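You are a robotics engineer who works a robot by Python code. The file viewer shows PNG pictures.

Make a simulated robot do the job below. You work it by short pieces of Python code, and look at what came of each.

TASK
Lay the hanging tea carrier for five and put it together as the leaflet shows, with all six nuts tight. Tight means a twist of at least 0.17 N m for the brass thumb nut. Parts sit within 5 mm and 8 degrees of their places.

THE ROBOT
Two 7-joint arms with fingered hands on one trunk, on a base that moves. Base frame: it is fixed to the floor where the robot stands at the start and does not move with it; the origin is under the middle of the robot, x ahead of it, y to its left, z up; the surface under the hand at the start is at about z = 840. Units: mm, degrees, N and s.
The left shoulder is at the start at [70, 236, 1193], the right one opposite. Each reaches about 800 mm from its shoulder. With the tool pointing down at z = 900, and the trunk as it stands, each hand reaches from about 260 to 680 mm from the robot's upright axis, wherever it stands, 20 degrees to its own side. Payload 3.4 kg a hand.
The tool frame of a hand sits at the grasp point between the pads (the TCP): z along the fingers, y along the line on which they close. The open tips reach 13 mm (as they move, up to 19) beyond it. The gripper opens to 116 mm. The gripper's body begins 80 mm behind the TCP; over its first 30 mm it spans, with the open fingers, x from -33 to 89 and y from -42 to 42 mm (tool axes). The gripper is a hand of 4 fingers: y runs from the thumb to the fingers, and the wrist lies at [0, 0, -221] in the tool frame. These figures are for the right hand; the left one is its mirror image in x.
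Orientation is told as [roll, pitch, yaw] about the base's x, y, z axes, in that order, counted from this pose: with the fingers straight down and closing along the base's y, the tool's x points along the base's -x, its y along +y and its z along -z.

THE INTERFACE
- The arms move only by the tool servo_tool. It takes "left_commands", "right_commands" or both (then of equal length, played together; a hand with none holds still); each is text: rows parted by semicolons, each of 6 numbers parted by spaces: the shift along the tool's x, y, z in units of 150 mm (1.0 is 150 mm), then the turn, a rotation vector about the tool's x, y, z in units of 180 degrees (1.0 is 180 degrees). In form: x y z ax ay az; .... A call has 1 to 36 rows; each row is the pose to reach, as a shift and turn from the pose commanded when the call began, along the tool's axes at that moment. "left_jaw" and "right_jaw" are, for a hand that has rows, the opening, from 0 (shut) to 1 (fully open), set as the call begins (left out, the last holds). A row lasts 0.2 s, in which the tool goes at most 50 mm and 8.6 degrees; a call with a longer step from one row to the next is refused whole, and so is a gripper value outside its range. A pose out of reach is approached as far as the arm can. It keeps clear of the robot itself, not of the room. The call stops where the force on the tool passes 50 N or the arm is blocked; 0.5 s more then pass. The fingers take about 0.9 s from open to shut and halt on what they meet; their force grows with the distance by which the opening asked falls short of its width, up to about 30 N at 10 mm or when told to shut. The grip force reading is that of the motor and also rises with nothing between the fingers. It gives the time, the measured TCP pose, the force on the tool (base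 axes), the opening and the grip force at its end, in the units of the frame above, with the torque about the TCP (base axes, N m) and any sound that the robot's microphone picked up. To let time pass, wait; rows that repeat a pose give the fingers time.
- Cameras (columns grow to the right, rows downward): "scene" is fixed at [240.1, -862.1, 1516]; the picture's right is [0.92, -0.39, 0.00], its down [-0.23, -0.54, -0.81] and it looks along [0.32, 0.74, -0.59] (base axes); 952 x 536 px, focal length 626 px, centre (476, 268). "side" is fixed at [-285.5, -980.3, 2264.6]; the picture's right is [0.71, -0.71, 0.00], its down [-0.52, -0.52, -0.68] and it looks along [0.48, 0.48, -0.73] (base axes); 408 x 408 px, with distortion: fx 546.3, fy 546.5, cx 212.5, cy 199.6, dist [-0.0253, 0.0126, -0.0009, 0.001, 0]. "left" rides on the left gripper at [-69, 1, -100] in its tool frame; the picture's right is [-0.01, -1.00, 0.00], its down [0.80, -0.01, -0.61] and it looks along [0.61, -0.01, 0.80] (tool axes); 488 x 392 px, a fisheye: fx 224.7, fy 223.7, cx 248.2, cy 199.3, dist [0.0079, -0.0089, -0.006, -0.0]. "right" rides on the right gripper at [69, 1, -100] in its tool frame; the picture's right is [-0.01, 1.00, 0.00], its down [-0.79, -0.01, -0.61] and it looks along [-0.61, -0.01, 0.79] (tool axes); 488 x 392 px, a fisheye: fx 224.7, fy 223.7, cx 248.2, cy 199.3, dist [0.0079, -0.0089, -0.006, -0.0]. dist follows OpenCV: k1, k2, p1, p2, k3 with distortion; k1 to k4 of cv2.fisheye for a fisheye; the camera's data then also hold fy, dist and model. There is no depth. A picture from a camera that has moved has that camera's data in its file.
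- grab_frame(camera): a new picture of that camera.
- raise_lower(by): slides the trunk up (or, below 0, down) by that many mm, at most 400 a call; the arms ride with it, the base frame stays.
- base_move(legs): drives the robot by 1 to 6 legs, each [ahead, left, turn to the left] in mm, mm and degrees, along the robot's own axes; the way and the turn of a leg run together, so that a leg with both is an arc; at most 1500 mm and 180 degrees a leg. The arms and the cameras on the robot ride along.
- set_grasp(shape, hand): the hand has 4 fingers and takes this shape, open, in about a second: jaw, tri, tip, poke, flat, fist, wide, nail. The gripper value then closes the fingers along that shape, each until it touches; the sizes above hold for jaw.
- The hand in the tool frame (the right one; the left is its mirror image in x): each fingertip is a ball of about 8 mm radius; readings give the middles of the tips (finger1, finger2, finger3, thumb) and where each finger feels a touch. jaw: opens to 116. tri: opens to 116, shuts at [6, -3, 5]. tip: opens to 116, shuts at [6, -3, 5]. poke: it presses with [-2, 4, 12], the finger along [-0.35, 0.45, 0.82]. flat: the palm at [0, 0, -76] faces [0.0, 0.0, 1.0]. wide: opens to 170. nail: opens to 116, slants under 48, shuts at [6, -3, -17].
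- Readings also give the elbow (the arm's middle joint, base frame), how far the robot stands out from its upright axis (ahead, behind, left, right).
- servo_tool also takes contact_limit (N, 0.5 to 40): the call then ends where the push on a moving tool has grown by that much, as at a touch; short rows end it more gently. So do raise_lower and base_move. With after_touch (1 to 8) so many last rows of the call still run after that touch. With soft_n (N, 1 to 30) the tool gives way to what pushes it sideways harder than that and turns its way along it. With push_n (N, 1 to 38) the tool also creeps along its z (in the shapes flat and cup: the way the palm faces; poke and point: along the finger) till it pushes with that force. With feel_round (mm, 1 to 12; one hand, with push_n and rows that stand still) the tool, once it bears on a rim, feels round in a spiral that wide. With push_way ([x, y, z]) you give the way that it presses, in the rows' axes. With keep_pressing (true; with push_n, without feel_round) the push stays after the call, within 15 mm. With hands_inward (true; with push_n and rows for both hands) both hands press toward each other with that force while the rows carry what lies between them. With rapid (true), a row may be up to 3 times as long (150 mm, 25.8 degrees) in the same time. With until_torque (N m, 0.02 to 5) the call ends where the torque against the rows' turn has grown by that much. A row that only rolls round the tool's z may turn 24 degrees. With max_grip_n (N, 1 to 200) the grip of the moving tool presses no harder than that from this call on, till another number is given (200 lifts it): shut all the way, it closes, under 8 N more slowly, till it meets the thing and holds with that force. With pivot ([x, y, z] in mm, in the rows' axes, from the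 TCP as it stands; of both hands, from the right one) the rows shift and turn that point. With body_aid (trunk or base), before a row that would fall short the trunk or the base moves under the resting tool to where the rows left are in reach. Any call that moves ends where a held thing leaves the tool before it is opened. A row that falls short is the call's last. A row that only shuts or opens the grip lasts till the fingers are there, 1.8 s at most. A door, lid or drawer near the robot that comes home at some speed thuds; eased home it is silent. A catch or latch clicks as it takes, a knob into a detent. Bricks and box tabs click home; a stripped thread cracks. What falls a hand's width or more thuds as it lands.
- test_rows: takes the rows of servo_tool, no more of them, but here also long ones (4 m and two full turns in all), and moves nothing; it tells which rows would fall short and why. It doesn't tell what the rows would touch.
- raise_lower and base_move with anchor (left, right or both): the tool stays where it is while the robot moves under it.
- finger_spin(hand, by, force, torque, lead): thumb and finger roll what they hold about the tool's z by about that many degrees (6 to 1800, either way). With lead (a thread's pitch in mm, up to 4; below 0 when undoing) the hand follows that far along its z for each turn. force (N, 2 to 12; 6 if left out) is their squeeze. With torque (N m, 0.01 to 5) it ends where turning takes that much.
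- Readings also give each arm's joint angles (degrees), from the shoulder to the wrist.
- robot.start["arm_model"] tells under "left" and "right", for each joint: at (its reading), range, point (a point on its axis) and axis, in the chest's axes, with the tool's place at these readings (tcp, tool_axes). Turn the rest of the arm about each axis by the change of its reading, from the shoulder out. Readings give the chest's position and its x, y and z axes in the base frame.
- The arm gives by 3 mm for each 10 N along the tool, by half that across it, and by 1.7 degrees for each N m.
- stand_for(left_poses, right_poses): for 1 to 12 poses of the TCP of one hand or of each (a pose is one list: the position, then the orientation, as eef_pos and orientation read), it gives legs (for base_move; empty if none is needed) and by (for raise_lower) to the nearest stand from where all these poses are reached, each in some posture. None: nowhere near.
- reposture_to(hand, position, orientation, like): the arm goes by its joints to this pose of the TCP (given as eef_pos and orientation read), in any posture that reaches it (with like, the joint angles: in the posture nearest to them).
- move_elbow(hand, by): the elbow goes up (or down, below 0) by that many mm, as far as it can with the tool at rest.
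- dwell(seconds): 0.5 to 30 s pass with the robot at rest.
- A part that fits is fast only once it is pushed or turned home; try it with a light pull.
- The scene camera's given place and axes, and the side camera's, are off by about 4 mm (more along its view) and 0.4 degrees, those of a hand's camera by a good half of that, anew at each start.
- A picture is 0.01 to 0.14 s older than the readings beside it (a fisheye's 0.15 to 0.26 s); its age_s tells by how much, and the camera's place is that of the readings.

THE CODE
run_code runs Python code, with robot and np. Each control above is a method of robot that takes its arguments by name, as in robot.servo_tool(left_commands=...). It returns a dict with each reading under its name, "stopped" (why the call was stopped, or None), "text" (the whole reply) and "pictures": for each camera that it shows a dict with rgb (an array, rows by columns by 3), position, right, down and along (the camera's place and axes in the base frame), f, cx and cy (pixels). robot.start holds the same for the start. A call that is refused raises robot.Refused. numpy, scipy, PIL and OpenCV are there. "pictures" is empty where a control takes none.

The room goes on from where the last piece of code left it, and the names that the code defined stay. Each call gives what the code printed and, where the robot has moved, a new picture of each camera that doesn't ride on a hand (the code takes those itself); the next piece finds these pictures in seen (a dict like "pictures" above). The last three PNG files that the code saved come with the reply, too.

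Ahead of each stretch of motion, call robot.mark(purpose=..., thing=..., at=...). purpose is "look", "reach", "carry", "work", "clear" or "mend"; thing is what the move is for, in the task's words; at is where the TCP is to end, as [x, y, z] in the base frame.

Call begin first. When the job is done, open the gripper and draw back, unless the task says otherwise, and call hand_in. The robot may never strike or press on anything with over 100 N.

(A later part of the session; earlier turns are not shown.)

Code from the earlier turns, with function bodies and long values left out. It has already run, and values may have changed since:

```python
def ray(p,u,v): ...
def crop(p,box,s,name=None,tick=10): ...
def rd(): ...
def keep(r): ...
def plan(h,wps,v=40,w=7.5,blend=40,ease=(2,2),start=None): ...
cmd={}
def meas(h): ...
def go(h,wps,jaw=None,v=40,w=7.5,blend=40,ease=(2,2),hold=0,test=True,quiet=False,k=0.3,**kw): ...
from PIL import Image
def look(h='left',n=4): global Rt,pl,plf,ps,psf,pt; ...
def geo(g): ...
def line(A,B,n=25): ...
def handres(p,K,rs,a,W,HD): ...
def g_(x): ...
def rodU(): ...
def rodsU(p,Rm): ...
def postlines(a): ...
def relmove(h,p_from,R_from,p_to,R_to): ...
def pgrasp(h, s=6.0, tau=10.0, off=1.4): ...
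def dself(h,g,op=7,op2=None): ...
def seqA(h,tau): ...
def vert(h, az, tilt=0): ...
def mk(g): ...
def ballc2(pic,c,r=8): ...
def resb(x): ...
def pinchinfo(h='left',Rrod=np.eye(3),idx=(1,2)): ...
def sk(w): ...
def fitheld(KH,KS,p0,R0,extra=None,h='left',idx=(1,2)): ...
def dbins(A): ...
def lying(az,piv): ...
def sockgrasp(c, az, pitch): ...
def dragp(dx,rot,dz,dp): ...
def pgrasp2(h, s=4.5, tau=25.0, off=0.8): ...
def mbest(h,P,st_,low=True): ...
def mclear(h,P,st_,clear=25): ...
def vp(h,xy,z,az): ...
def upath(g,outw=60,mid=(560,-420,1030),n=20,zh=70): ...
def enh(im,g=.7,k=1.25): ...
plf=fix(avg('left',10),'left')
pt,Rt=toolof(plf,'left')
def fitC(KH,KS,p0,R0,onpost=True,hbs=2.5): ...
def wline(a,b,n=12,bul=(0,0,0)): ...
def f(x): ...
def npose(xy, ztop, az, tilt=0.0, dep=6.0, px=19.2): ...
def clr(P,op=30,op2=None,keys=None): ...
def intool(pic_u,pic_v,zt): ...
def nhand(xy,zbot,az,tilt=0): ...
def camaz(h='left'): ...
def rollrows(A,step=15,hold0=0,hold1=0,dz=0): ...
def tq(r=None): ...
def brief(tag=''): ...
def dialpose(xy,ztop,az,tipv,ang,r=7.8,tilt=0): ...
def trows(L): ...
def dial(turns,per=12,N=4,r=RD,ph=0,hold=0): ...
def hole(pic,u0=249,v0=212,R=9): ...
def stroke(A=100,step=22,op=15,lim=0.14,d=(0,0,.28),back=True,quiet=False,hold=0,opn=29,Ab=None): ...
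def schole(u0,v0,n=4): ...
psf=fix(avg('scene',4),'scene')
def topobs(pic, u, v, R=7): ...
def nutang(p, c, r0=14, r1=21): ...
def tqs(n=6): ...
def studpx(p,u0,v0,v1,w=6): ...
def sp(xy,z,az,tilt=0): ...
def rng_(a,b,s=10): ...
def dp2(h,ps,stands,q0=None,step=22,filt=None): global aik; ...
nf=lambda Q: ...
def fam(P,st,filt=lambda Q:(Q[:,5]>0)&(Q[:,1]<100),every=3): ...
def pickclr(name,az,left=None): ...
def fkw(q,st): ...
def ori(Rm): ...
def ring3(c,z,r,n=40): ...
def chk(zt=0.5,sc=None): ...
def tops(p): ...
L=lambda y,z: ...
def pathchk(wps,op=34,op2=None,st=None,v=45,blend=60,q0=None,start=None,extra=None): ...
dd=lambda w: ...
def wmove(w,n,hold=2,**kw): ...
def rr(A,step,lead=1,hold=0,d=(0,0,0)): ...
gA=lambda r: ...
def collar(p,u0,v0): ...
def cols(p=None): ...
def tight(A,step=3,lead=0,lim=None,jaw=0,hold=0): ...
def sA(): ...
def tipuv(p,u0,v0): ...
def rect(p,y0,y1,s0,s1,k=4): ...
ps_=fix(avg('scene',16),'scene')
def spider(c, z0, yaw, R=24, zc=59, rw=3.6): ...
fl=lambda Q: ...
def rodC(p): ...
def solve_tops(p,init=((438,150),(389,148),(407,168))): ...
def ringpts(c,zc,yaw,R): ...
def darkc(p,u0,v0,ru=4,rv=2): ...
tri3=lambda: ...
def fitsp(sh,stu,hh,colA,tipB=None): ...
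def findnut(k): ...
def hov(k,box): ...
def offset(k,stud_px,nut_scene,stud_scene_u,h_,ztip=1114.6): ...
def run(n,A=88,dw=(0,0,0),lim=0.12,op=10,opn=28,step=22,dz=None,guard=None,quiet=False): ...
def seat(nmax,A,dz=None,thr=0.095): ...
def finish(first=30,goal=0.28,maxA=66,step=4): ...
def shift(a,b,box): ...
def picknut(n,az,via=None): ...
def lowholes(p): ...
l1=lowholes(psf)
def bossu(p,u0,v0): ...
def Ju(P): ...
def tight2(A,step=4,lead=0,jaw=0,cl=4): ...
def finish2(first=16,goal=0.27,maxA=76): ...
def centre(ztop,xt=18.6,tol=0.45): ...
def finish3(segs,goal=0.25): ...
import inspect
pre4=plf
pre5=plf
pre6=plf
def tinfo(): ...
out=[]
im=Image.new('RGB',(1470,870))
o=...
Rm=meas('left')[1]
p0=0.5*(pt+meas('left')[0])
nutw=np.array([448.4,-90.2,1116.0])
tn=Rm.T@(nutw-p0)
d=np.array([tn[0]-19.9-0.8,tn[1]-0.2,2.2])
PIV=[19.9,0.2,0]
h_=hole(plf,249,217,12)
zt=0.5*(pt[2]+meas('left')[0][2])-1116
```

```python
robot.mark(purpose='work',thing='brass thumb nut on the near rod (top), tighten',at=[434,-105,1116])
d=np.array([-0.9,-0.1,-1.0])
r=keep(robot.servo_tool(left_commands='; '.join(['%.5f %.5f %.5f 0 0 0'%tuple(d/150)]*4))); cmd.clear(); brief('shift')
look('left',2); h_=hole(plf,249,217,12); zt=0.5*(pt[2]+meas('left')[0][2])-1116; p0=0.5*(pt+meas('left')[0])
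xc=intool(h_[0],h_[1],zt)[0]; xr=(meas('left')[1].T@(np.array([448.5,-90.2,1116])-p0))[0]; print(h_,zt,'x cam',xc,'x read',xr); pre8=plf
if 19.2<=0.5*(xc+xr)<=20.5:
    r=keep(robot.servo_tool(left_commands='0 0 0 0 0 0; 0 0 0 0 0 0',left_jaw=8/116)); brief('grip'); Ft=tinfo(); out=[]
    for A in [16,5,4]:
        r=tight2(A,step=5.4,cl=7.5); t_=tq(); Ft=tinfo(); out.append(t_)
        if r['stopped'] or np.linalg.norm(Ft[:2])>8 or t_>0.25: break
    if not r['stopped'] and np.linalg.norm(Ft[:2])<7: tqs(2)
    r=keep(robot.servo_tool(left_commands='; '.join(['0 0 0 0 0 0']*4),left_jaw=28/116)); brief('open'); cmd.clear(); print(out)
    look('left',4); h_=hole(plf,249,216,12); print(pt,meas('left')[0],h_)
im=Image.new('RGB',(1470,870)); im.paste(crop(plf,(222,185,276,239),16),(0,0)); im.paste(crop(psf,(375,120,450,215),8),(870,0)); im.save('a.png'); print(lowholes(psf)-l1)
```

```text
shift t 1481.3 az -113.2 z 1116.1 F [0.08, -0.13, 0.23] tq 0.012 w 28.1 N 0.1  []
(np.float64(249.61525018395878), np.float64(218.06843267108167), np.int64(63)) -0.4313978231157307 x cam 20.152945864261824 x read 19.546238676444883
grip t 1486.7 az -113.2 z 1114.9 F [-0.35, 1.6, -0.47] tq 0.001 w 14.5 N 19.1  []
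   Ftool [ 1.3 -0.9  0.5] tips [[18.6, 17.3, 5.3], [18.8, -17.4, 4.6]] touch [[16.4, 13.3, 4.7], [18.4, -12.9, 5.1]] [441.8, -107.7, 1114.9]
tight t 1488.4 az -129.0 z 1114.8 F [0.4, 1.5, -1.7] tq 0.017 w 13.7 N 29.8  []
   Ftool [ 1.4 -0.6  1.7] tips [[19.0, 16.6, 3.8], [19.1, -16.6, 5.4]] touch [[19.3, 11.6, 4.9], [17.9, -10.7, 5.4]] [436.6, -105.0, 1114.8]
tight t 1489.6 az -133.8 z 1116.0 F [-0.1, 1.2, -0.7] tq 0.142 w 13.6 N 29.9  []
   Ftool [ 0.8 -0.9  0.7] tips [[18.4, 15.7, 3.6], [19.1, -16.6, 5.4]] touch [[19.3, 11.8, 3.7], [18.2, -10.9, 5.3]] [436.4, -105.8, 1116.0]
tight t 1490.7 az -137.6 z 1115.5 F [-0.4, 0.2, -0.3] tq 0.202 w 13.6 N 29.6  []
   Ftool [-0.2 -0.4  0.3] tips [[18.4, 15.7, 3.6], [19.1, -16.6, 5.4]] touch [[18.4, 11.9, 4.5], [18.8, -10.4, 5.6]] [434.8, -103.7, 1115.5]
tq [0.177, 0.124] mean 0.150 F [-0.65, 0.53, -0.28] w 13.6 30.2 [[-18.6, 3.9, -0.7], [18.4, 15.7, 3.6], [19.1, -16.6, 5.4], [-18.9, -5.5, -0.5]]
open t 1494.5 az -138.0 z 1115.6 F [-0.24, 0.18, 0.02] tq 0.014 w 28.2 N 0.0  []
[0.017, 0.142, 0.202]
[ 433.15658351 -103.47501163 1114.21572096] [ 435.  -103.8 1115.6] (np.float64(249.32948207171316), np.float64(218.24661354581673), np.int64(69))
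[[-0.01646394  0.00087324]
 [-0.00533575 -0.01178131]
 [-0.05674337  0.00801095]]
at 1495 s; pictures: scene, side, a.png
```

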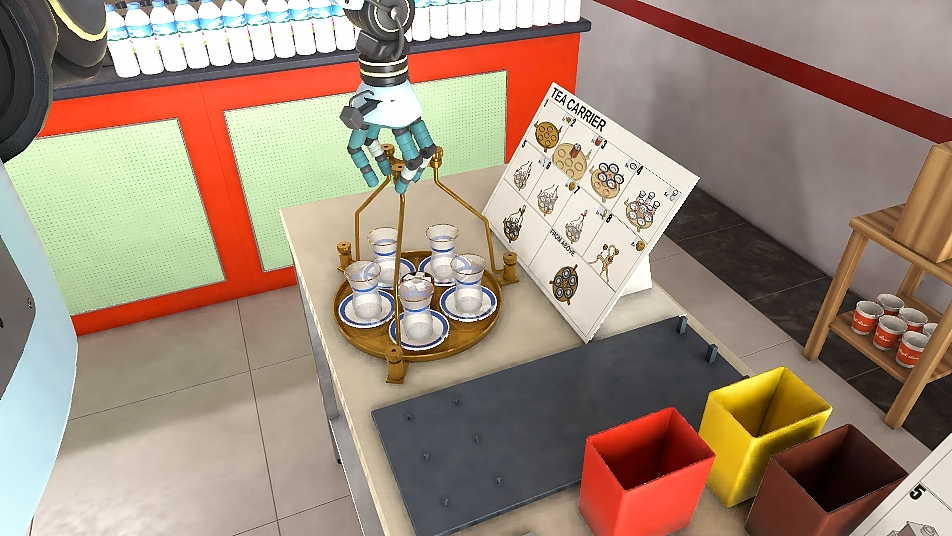

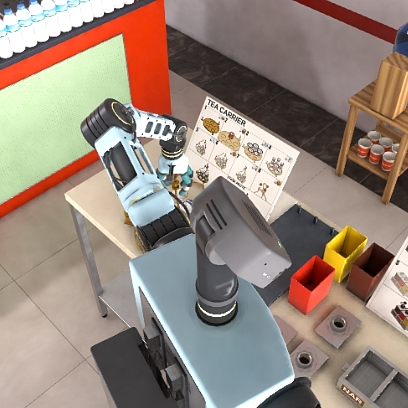

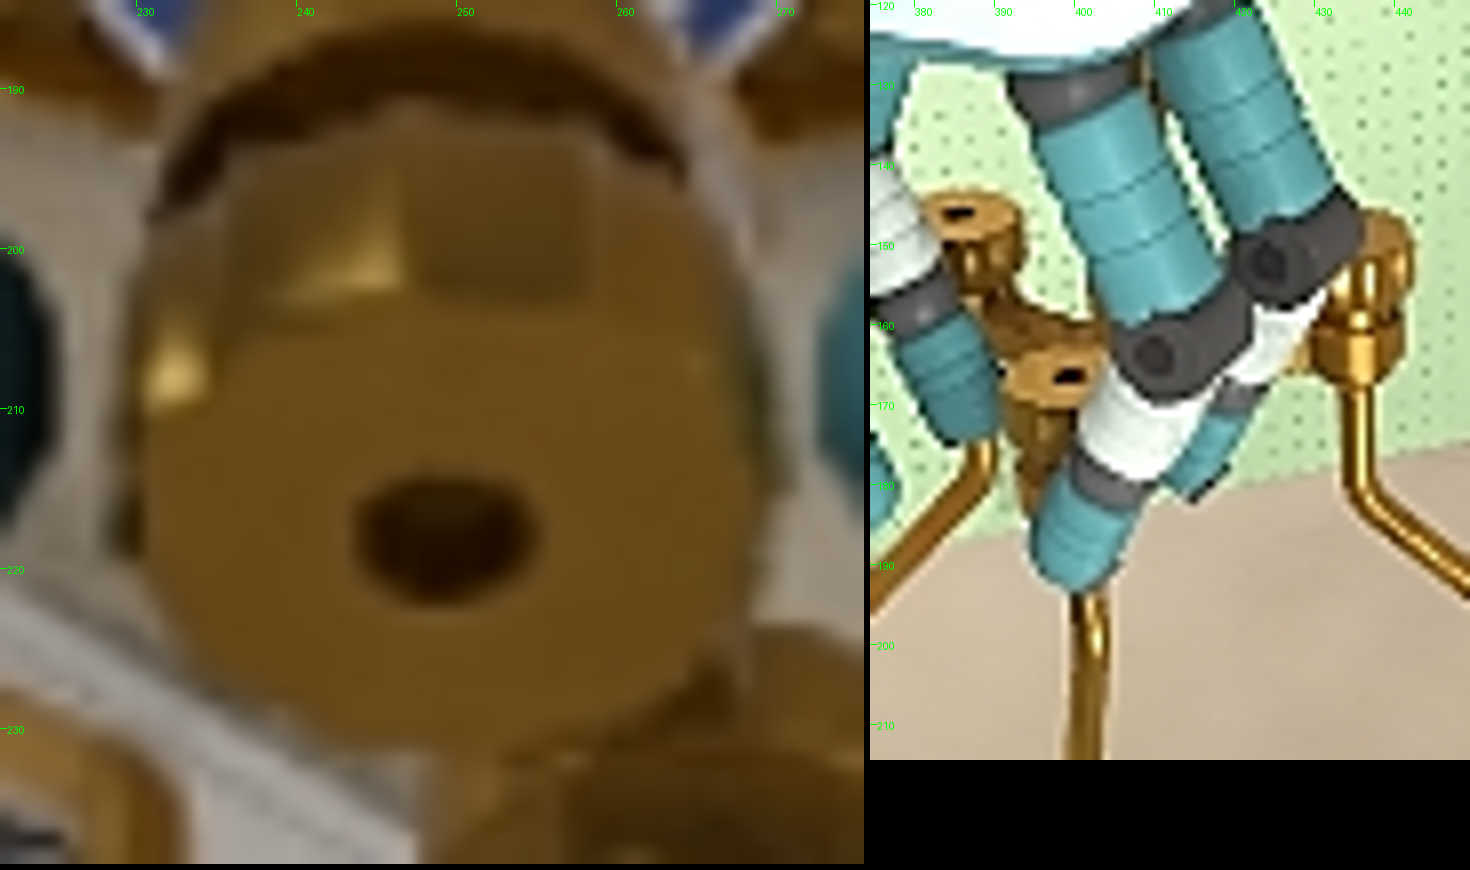

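```python
robot.mark(purpose='work',thing='brass thumb nut on the near rod (top), tighten',at=[430,-98,1116])
PIV=[19.7,0.2,0]
r=keep(robot.servo_tool(left_commands='0 0 0 0 0 0; 0 0 0 0 0 0',left_jaw=8/116)); brief('grip'); Ft=tinfo(); out=[]
for A in [11,4,3,3,3]:
    r=tight2(A,step=4,cl=6); t_=tq(); Ft=tinfo(); out.append(t_)
    if r['stopped'] or np.linalg.norm(Ft[:2])>6.5: break
    if t_>0.245:
        m=tqs(2)
        if (2*m+t_)/3>0.25: break
r=keep(robot.servo_tool(left_commands='; '.join(['0 0 0 0 0 0']*4),left_jaw=28/116)); brief('open'); cmd.clear(); print(out)
look('left',4); h_=hole(plf,249,216,12); print(pt,meas('left')[0],h_)
im=Image.new('RGB',(1470,870)); im.paste(crop(plf,(222,185,276,239),16),(0,0)); im.paste(crop(psf,(375,120,450,215),8),(870,0)); im.save('a.png'); print(lowholes(psf)-l1)
```

```text
grip t 1499.9 az -138.0 z 1115.6 F [1.04, -0.81, -0.59] tq 0.016 w 12.5 N 13.7  []
   Ftool [0.2 1.3 0.6] tips [[19.7, 16.2, 4.7], [18.8, -16.7, 4.3]] touch [[19.0, 10.9, 5.4], [19.6, -11.8, 3.6]] [434.8, -103.9, 1115.6]
tight t 1501.0 az -148.6 z 1115.9 F [0.8, -1.1, -2.7] tq 0.227 w 12.9 N 30.1  []
   Ftool [0.1 1.4 2.7] tips [[19.7, 16.2, 4.7], [18.5, -15.7, 4.1]] touch [[18.1, 11.8, 5.4], [18.7, -12.4, 3.7]] [431.5, -101.6, 1115.9]
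tight t 1502.2 az -152.5 z 1115.5 F [2.3, -2.3, 0.4] tq 0.261 w 12.9 N 30.6  []
   Ftool [ 1.   3.1 -0.4] tips [[19.7, 16.2, 4.7], [18.5, -15.7, 4.1]] touch [[18.1, 12.3, 5.1], [19.5, -12.1, 4.3]] [432.3, -100.3, 1115.5]
tq [0.192, 0.208] mean 0.200 F [2.4, -2.11, -0.91] w 12.9 29.5 [[-18.8, 4.9, 0.4], [19.7, 16.2, 4.7], [18.5, -15.7, 4.1], [-19.3, -5.0, 1.6]]
tight t 1505.2 az -155.6 z 1114.7 F [0.8, -2.4, -1.8] tq 0.28 w 12.9 N 29.9  []
   Ftool [-0.3  2.5  1.8] tips [[19.7, 16.2, 4.7], [18.5, -15.7, 4.1]] touch [[17.9, 11.9, 5.5], [18.9, -12.1, 3.9]] [432.0, -100.4, 1114.7]
tq [0.239, 0.202] mean 0.221 F [-0.25, -2.43, -2.24] w 12.9 30.0 [[-18.6, 4.6, -0.7], [19.7, 16.2, 4.7], [18.5, -15.7, 4.1], [-19.3, -5.0, 1.6]]
tight t 1508.2 az -158.4 z 1116.2 F [0.3, -2.5, -0.8] tq 0.268 w 13.0 N 30.1  []
   Ftool [-0.6  2.4  0.8] tips [[19.7, 16.2, 4.7], [18.5, -15.7, 4.1]] touch [[17.7, 12.5, 5.3], [18.0, -12.3, 3.8]] [430.5, -98.3, 1116.2]
tq [0.248, 0.21] mean 0.229 F [0.98, -1.82, -0.43] w 13.0 29.5 [[-18.6, 4.6, -0.7], [19.7, 16.2, 4.7], [18.5, -15.7, 4.1], [-19.3, -5.0, 1.6]]
tight t 1511.2 az -161.4 z 1115.8 F [1.4, -1.5, -1.3] tq 0.307 w 13.0 N 30.2  []
   Ftool [0.8 1.9 1.3] tips [[19.7, 16.2, 4.7], [18.5, -15.7, 4.1]] touch [[17.4, 12.5, 5.2], [18.6, -10.5, 4.1]] [431.2, -98.3, 1115.8]
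tq [0.272, 0.227] mean 0.249 F [0.88, -1.69, -0.7] w 13.0 30.0 [[-18.6, 4.6, -0.7], [19.7, 16.2, 4.7], [18.5, -15.7, 4.1], [-19.3, -5.0, 1.6]]
open t 1514.9 az -161.7 z 1115.6 F [0.16, -0.71, -0.31] tq -0.016 w 26.7 N 0.1  []
[0.227, 0.261, 0.28, 0.268, 0.307]
[ 431.41854242  -96.45131606 1114.69977396] [ 429.4  -97.  1115.6] (np.float64(248.677374056521), np.float64(218.42697911181324), np.int64(67))
[[-0.01032106  0.00180224]
 [-0.02343468  0.00322868]
 [-0.05114508  0.00604563]]
at 1515 s; pictures: scene, side, a.png
```

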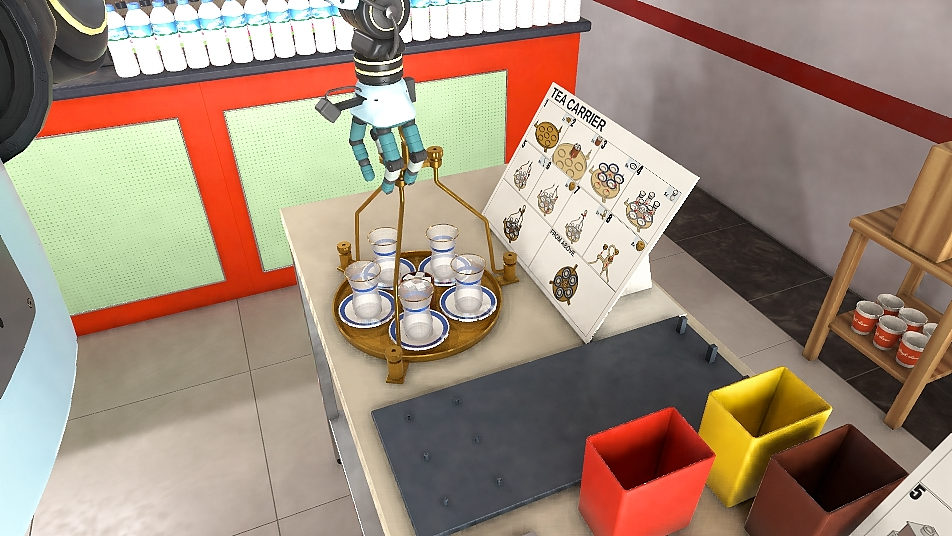

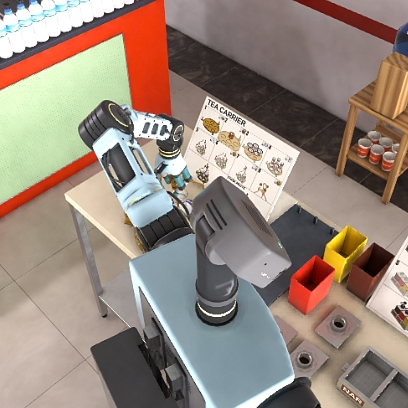

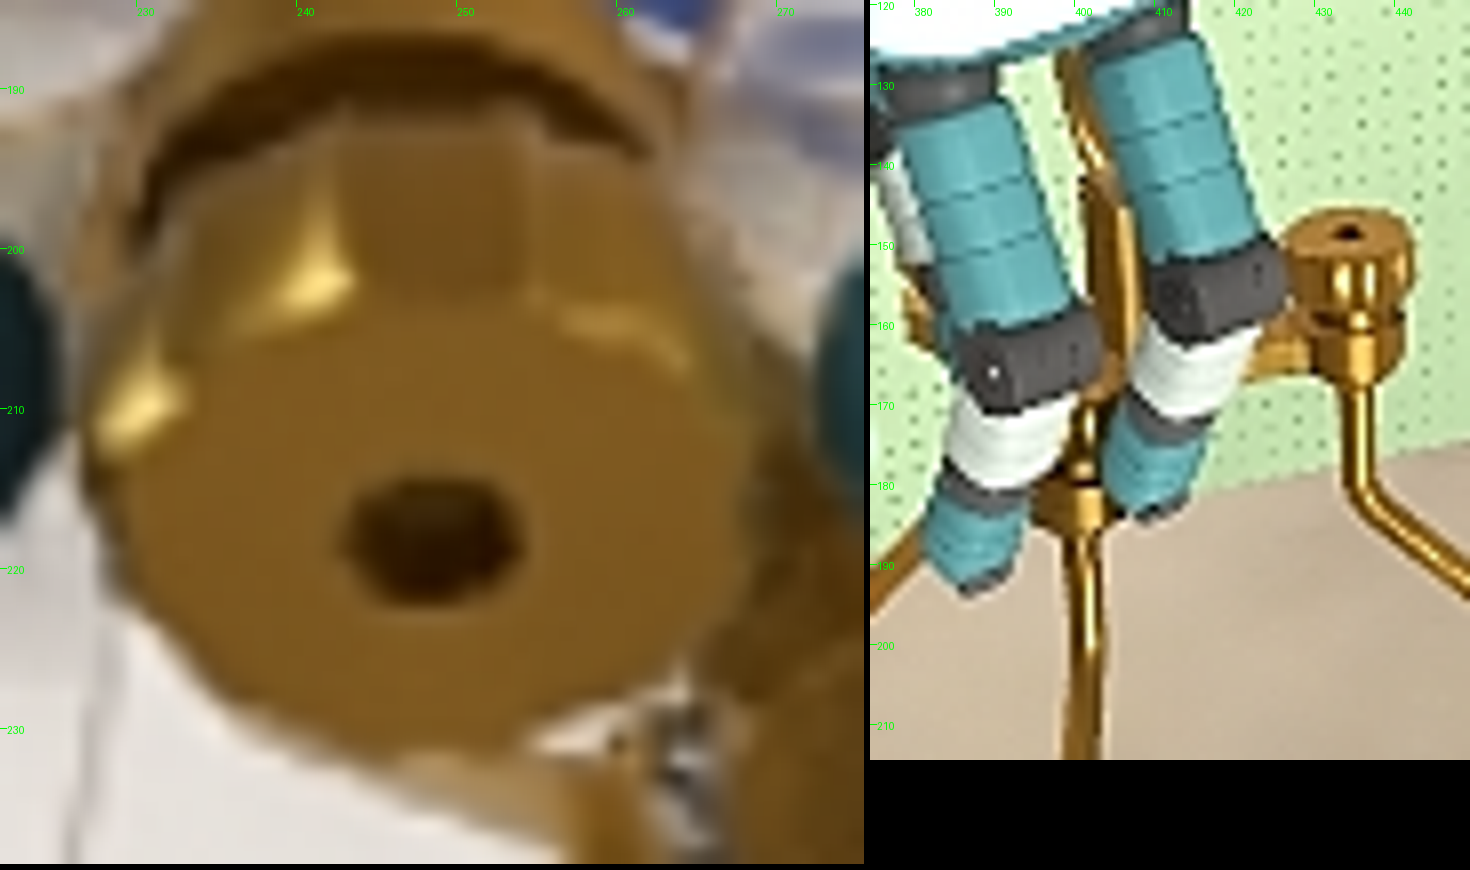

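```python
cmd.clear(); p,Rm=meas('left'); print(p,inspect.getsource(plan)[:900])
out_=-Rm[:,0]; out_[2]=0
wps=[(p+out_*8+[0,0,30],Rm),(p+out_*55+[0,-15,70],Rm),(np.array([290.,-170,1225]),Rm)]
ps_,qs_=pathchk(wps,op=28,op2=60,v=40,blend=25)
for P in ps_: print(P[0].round(0))
```

```text
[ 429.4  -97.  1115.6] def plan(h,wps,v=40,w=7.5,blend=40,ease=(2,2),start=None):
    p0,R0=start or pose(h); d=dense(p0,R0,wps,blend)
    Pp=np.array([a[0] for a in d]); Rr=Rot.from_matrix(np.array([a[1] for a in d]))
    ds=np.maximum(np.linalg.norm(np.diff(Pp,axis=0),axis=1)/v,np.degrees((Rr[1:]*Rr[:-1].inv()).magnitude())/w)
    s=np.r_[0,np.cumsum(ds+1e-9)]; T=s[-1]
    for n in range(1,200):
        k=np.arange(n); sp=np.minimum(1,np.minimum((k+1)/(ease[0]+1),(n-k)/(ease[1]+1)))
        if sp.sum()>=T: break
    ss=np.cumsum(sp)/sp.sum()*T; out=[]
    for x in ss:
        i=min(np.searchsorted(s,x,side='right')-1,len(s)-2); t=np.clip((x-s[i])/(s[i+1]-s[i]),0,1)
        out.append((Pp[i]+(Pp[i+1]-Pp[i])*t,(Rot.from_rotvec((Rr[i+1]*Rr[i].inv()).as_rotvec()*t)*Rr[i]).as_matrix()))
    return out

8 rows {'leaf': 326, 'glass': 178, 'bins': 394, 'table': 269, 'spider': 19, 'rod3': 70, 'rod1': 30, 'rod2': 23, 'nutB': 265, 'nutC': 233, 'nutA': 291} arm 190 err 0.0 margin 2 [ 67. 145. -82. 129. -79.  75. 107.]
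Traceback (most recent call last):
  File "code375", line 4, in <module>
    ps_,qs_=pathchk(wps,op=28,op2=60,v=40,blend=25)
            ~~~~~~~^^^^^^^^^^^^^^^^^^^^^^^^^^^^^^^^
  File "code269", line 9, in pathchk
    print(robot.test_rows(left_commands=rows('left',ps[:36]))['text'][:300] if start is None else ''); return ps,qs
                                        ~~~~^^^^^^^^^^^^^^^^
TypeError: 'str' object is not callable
at 1515 s; pictures: none, as the robot has not moved
```

```python
import linecache,re
src=None
for k,v in linecache.cache.items():
    if k.startswith('code') and len(v)>2:
        t=''.join(v[2])
        m=re.search(r'^def rows\(.*?(?=^\S)',t+'\nX',re.S|re.M) 
        for m in re.finditer(r'^def rows\(.*\n(?:[ \t]+.*\n)*',t+'\n',re.M): src=m.group(0)
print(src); exec(src,globals())
wps=[(p+out_*8+[0,0,30],Rm),(p+out_*55+[0,0,65],Rm),(np.array([290.,-80,1205]),Rm)]
ps_,qs_=pathchk(wps,op=28,op2=60,v=40,blend=25)
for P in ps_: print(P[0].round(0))
```

```text
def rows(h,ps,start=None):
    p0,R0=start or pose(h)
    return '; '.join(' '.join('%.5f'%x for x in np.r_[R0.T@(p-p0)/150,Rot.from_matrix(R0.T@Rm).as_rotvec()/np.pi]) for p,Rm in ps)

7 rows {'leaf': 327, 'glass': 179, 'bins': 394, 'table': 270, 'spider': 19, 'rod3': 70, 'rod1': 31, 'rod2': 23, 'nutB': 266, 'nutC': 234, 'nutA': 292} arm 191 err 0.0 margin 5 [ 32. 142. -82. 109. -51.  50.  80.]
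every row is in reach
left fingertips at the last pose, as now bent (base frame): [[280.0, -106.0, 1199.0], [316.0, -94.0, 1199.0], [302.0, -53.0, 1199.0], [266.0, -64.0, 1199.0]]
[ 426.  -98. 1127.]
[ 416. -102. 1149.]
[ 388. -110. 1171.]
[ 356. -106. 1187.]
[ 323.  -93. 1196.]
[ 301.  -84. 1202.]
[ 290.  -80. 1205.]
at 1515 s; pictures: scene, side
```

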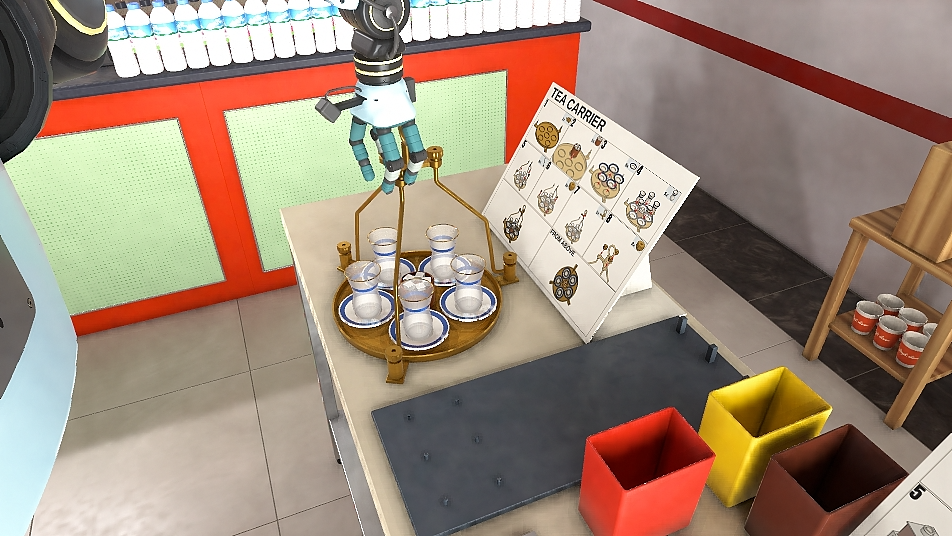

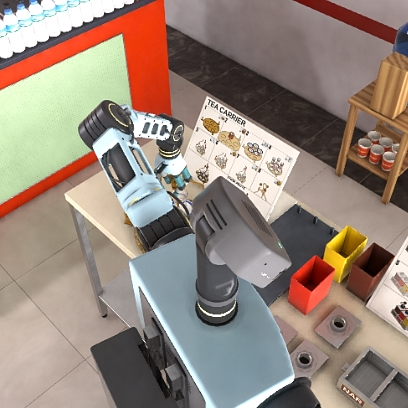

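```python
robot.mark(purpose='clear',thing='tea carrier',at=[290,-80,1205])
r=go('left',wps,jaw=50,v=40,blend=25,hold=1)
look('left',4)
im=Image.new('RGB',(1500,1000)); im.paste(crop(psf,(325,95,525,395),3),(0,0)); im.paste(crop(psf,(370,100,450,200),10),(650,0)); im.save('a.png')
Image.fromarray(plf['rgb'].astype(np.uint8)).resize((976,784),Image.LANCZOS).save('b.png')
print(lowholes(psf)-l1)
```

```text
t 1516.9  | pos [290.4, -78.0, 1205.5] ori [-0.4, 0.2, -161.7] F [0.2, 0.1, -0.5] T [-0.02, 0.0, 0.0] w 49.1 grip 0.1 q [ 31. 142. -82. 109. -50.  50.  79.]
[[ 0.00572294 -0.00041245]
 [-0.02056937 -0.00022231]
 [-0.04965385  0.0100569 ]]
at 1517 s; pictures: scene, side, a.png, b.png
```

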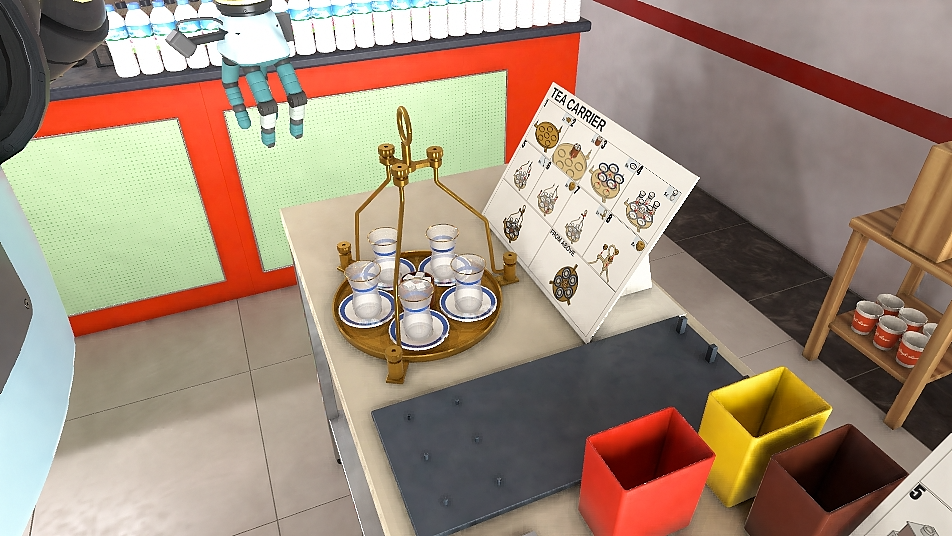

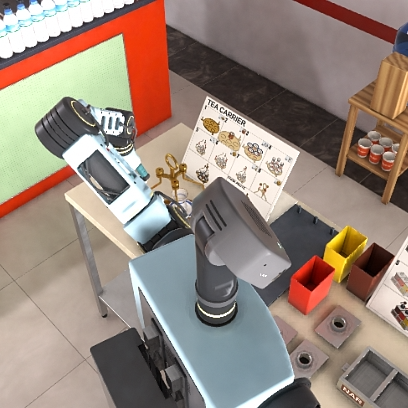

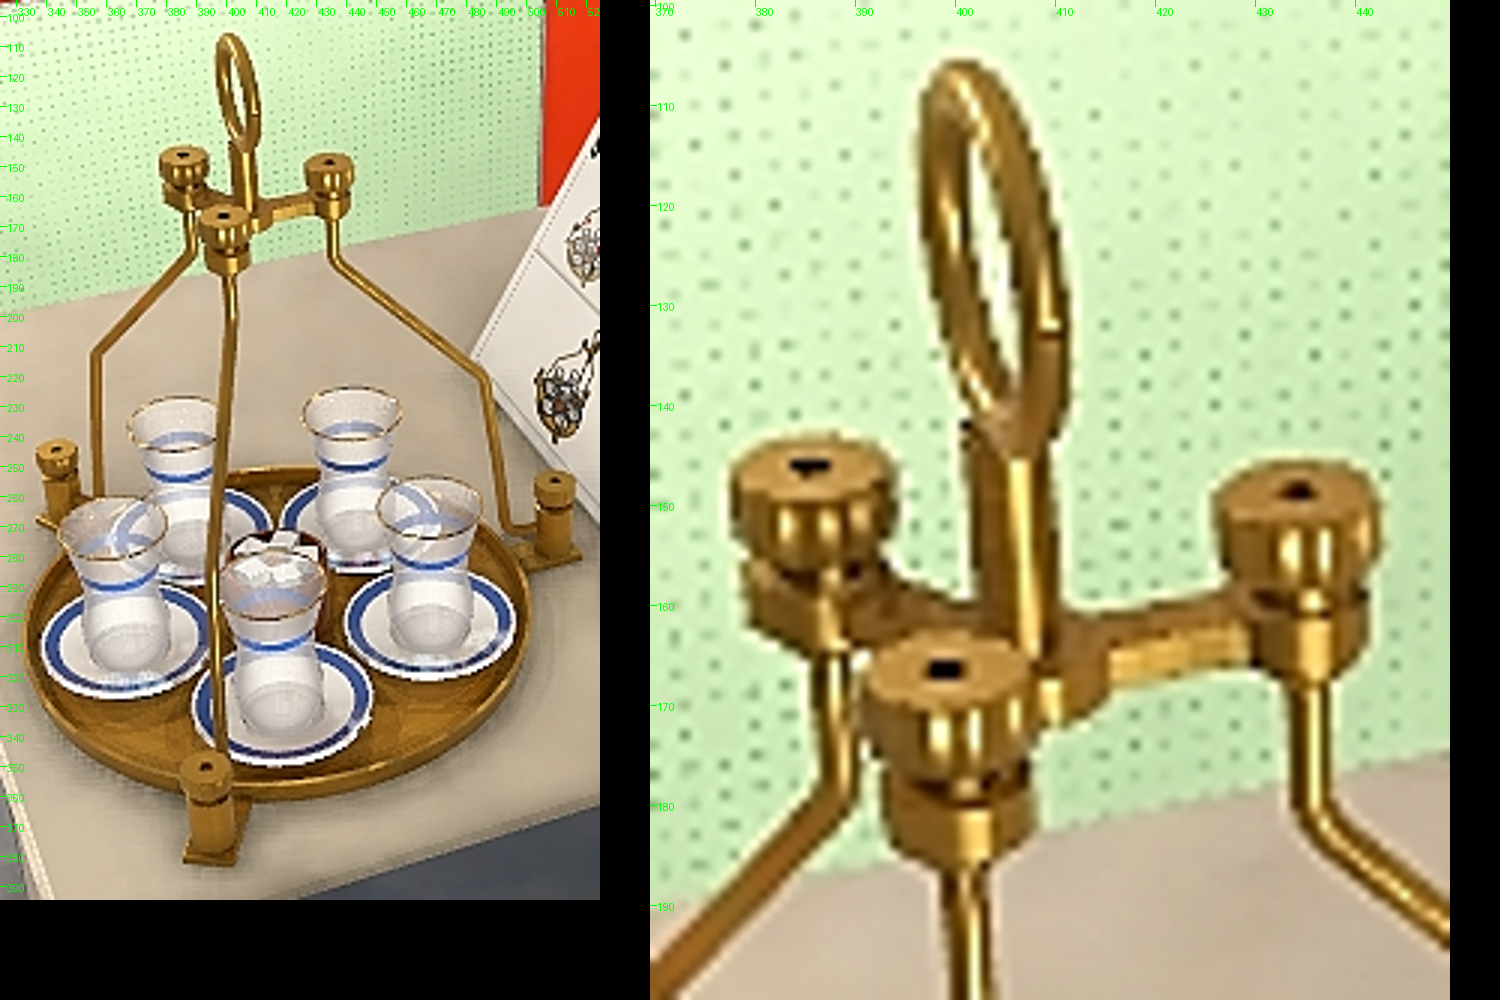

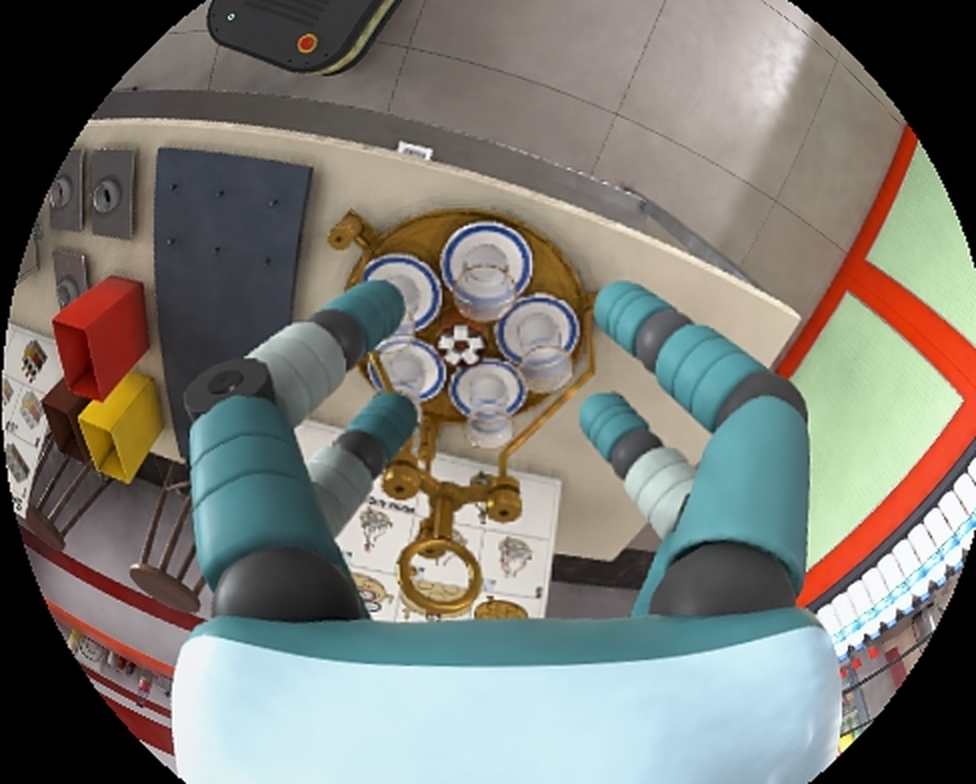

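```python
look('left',6)
top=[darkc(psf,*a,3,2) for a in ((434.2,148.5),(385.4,146),(399,166.3))]; low=lowholes(psf)
def atz(P,uv,z):
    o,d=ray(P,uv[0],uv[1]); return o+d*(z-o[2])/d[2]
T=np.array([atz(psf,a,1116) for a in top]); print(np.round(top,2)); print(T.round(1))
c=T.mean(0); print('spider c',c.round(1),'r',np.linalg.norm((T-c)[:,:2],axis=1).round(1),'ang',np.degrees(np.arctan2((T-c)[:,1],(T-c)[:,0])).round(1))
for z in (885,890,895,900):
    L=np.array([atz(psf,a,z) for a in low]); cl=L.mean(0); print(z,'tray c',cl.round(1),'r',np.linalg.norm((L-cl)[:,:2],axis=1).round(1),'ang',np.degrees(np.arctan2((L-cl)[:,1],(L-cl)[:,0])).round(1))
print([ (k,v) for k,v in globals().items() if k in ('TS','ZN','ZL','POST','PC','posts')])
crop(psf,(480,75,705,350),4).save('a.png')
crop(plf,(155,95,315,315),5).save('b.png')
```

```text
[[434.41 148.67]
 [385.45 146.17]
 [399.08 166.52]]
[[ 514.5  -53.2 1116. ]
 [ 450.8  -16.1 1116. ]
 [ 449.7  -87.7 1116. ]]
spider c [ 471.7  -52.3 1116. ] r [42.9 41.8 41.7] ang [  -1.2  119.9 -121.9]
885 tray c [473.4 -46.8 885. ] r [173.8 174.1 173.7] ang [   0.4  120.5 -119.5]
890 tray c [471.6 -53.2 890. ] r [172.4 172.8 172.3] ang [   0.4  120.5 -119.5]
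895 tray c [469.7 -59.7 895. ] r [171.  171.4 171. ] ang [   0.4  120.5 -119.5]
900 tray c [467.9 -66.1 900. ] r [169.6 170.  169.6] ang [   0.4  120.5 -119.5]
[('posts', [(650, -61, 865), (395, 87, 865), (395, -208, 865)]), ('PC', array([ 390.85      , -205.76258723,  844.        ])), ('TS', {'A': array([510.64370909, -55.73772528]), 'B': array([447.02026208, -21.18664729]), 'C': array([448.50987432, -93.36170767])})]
at 1517 s; pictures: a.png, b.png
```

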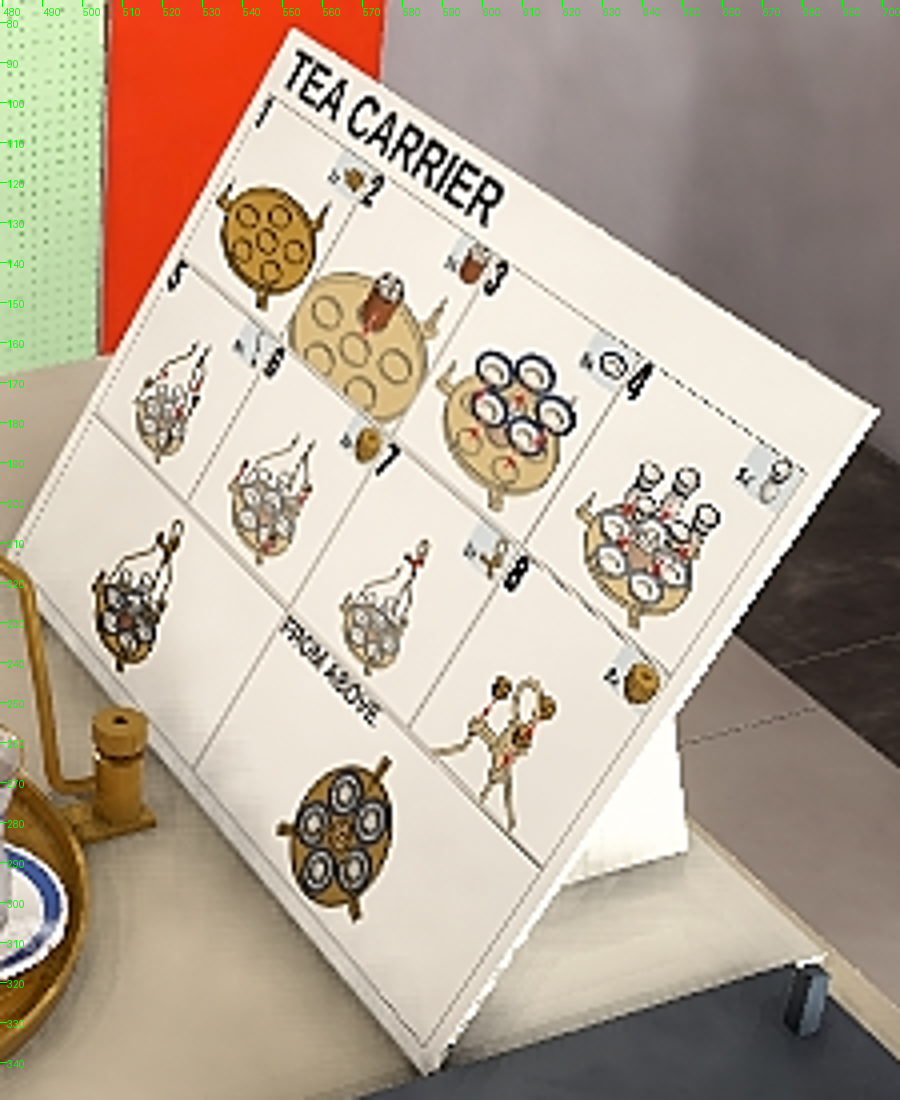

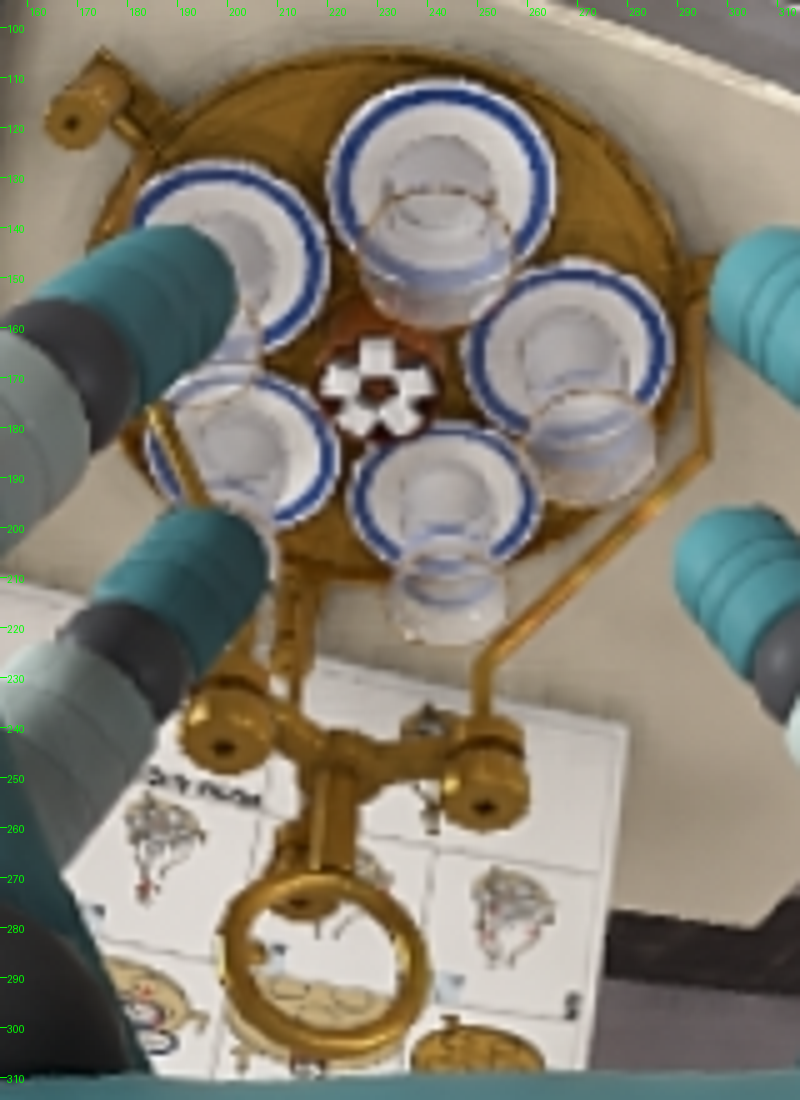

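Request:
hand_in()

```text
Handed in.
```

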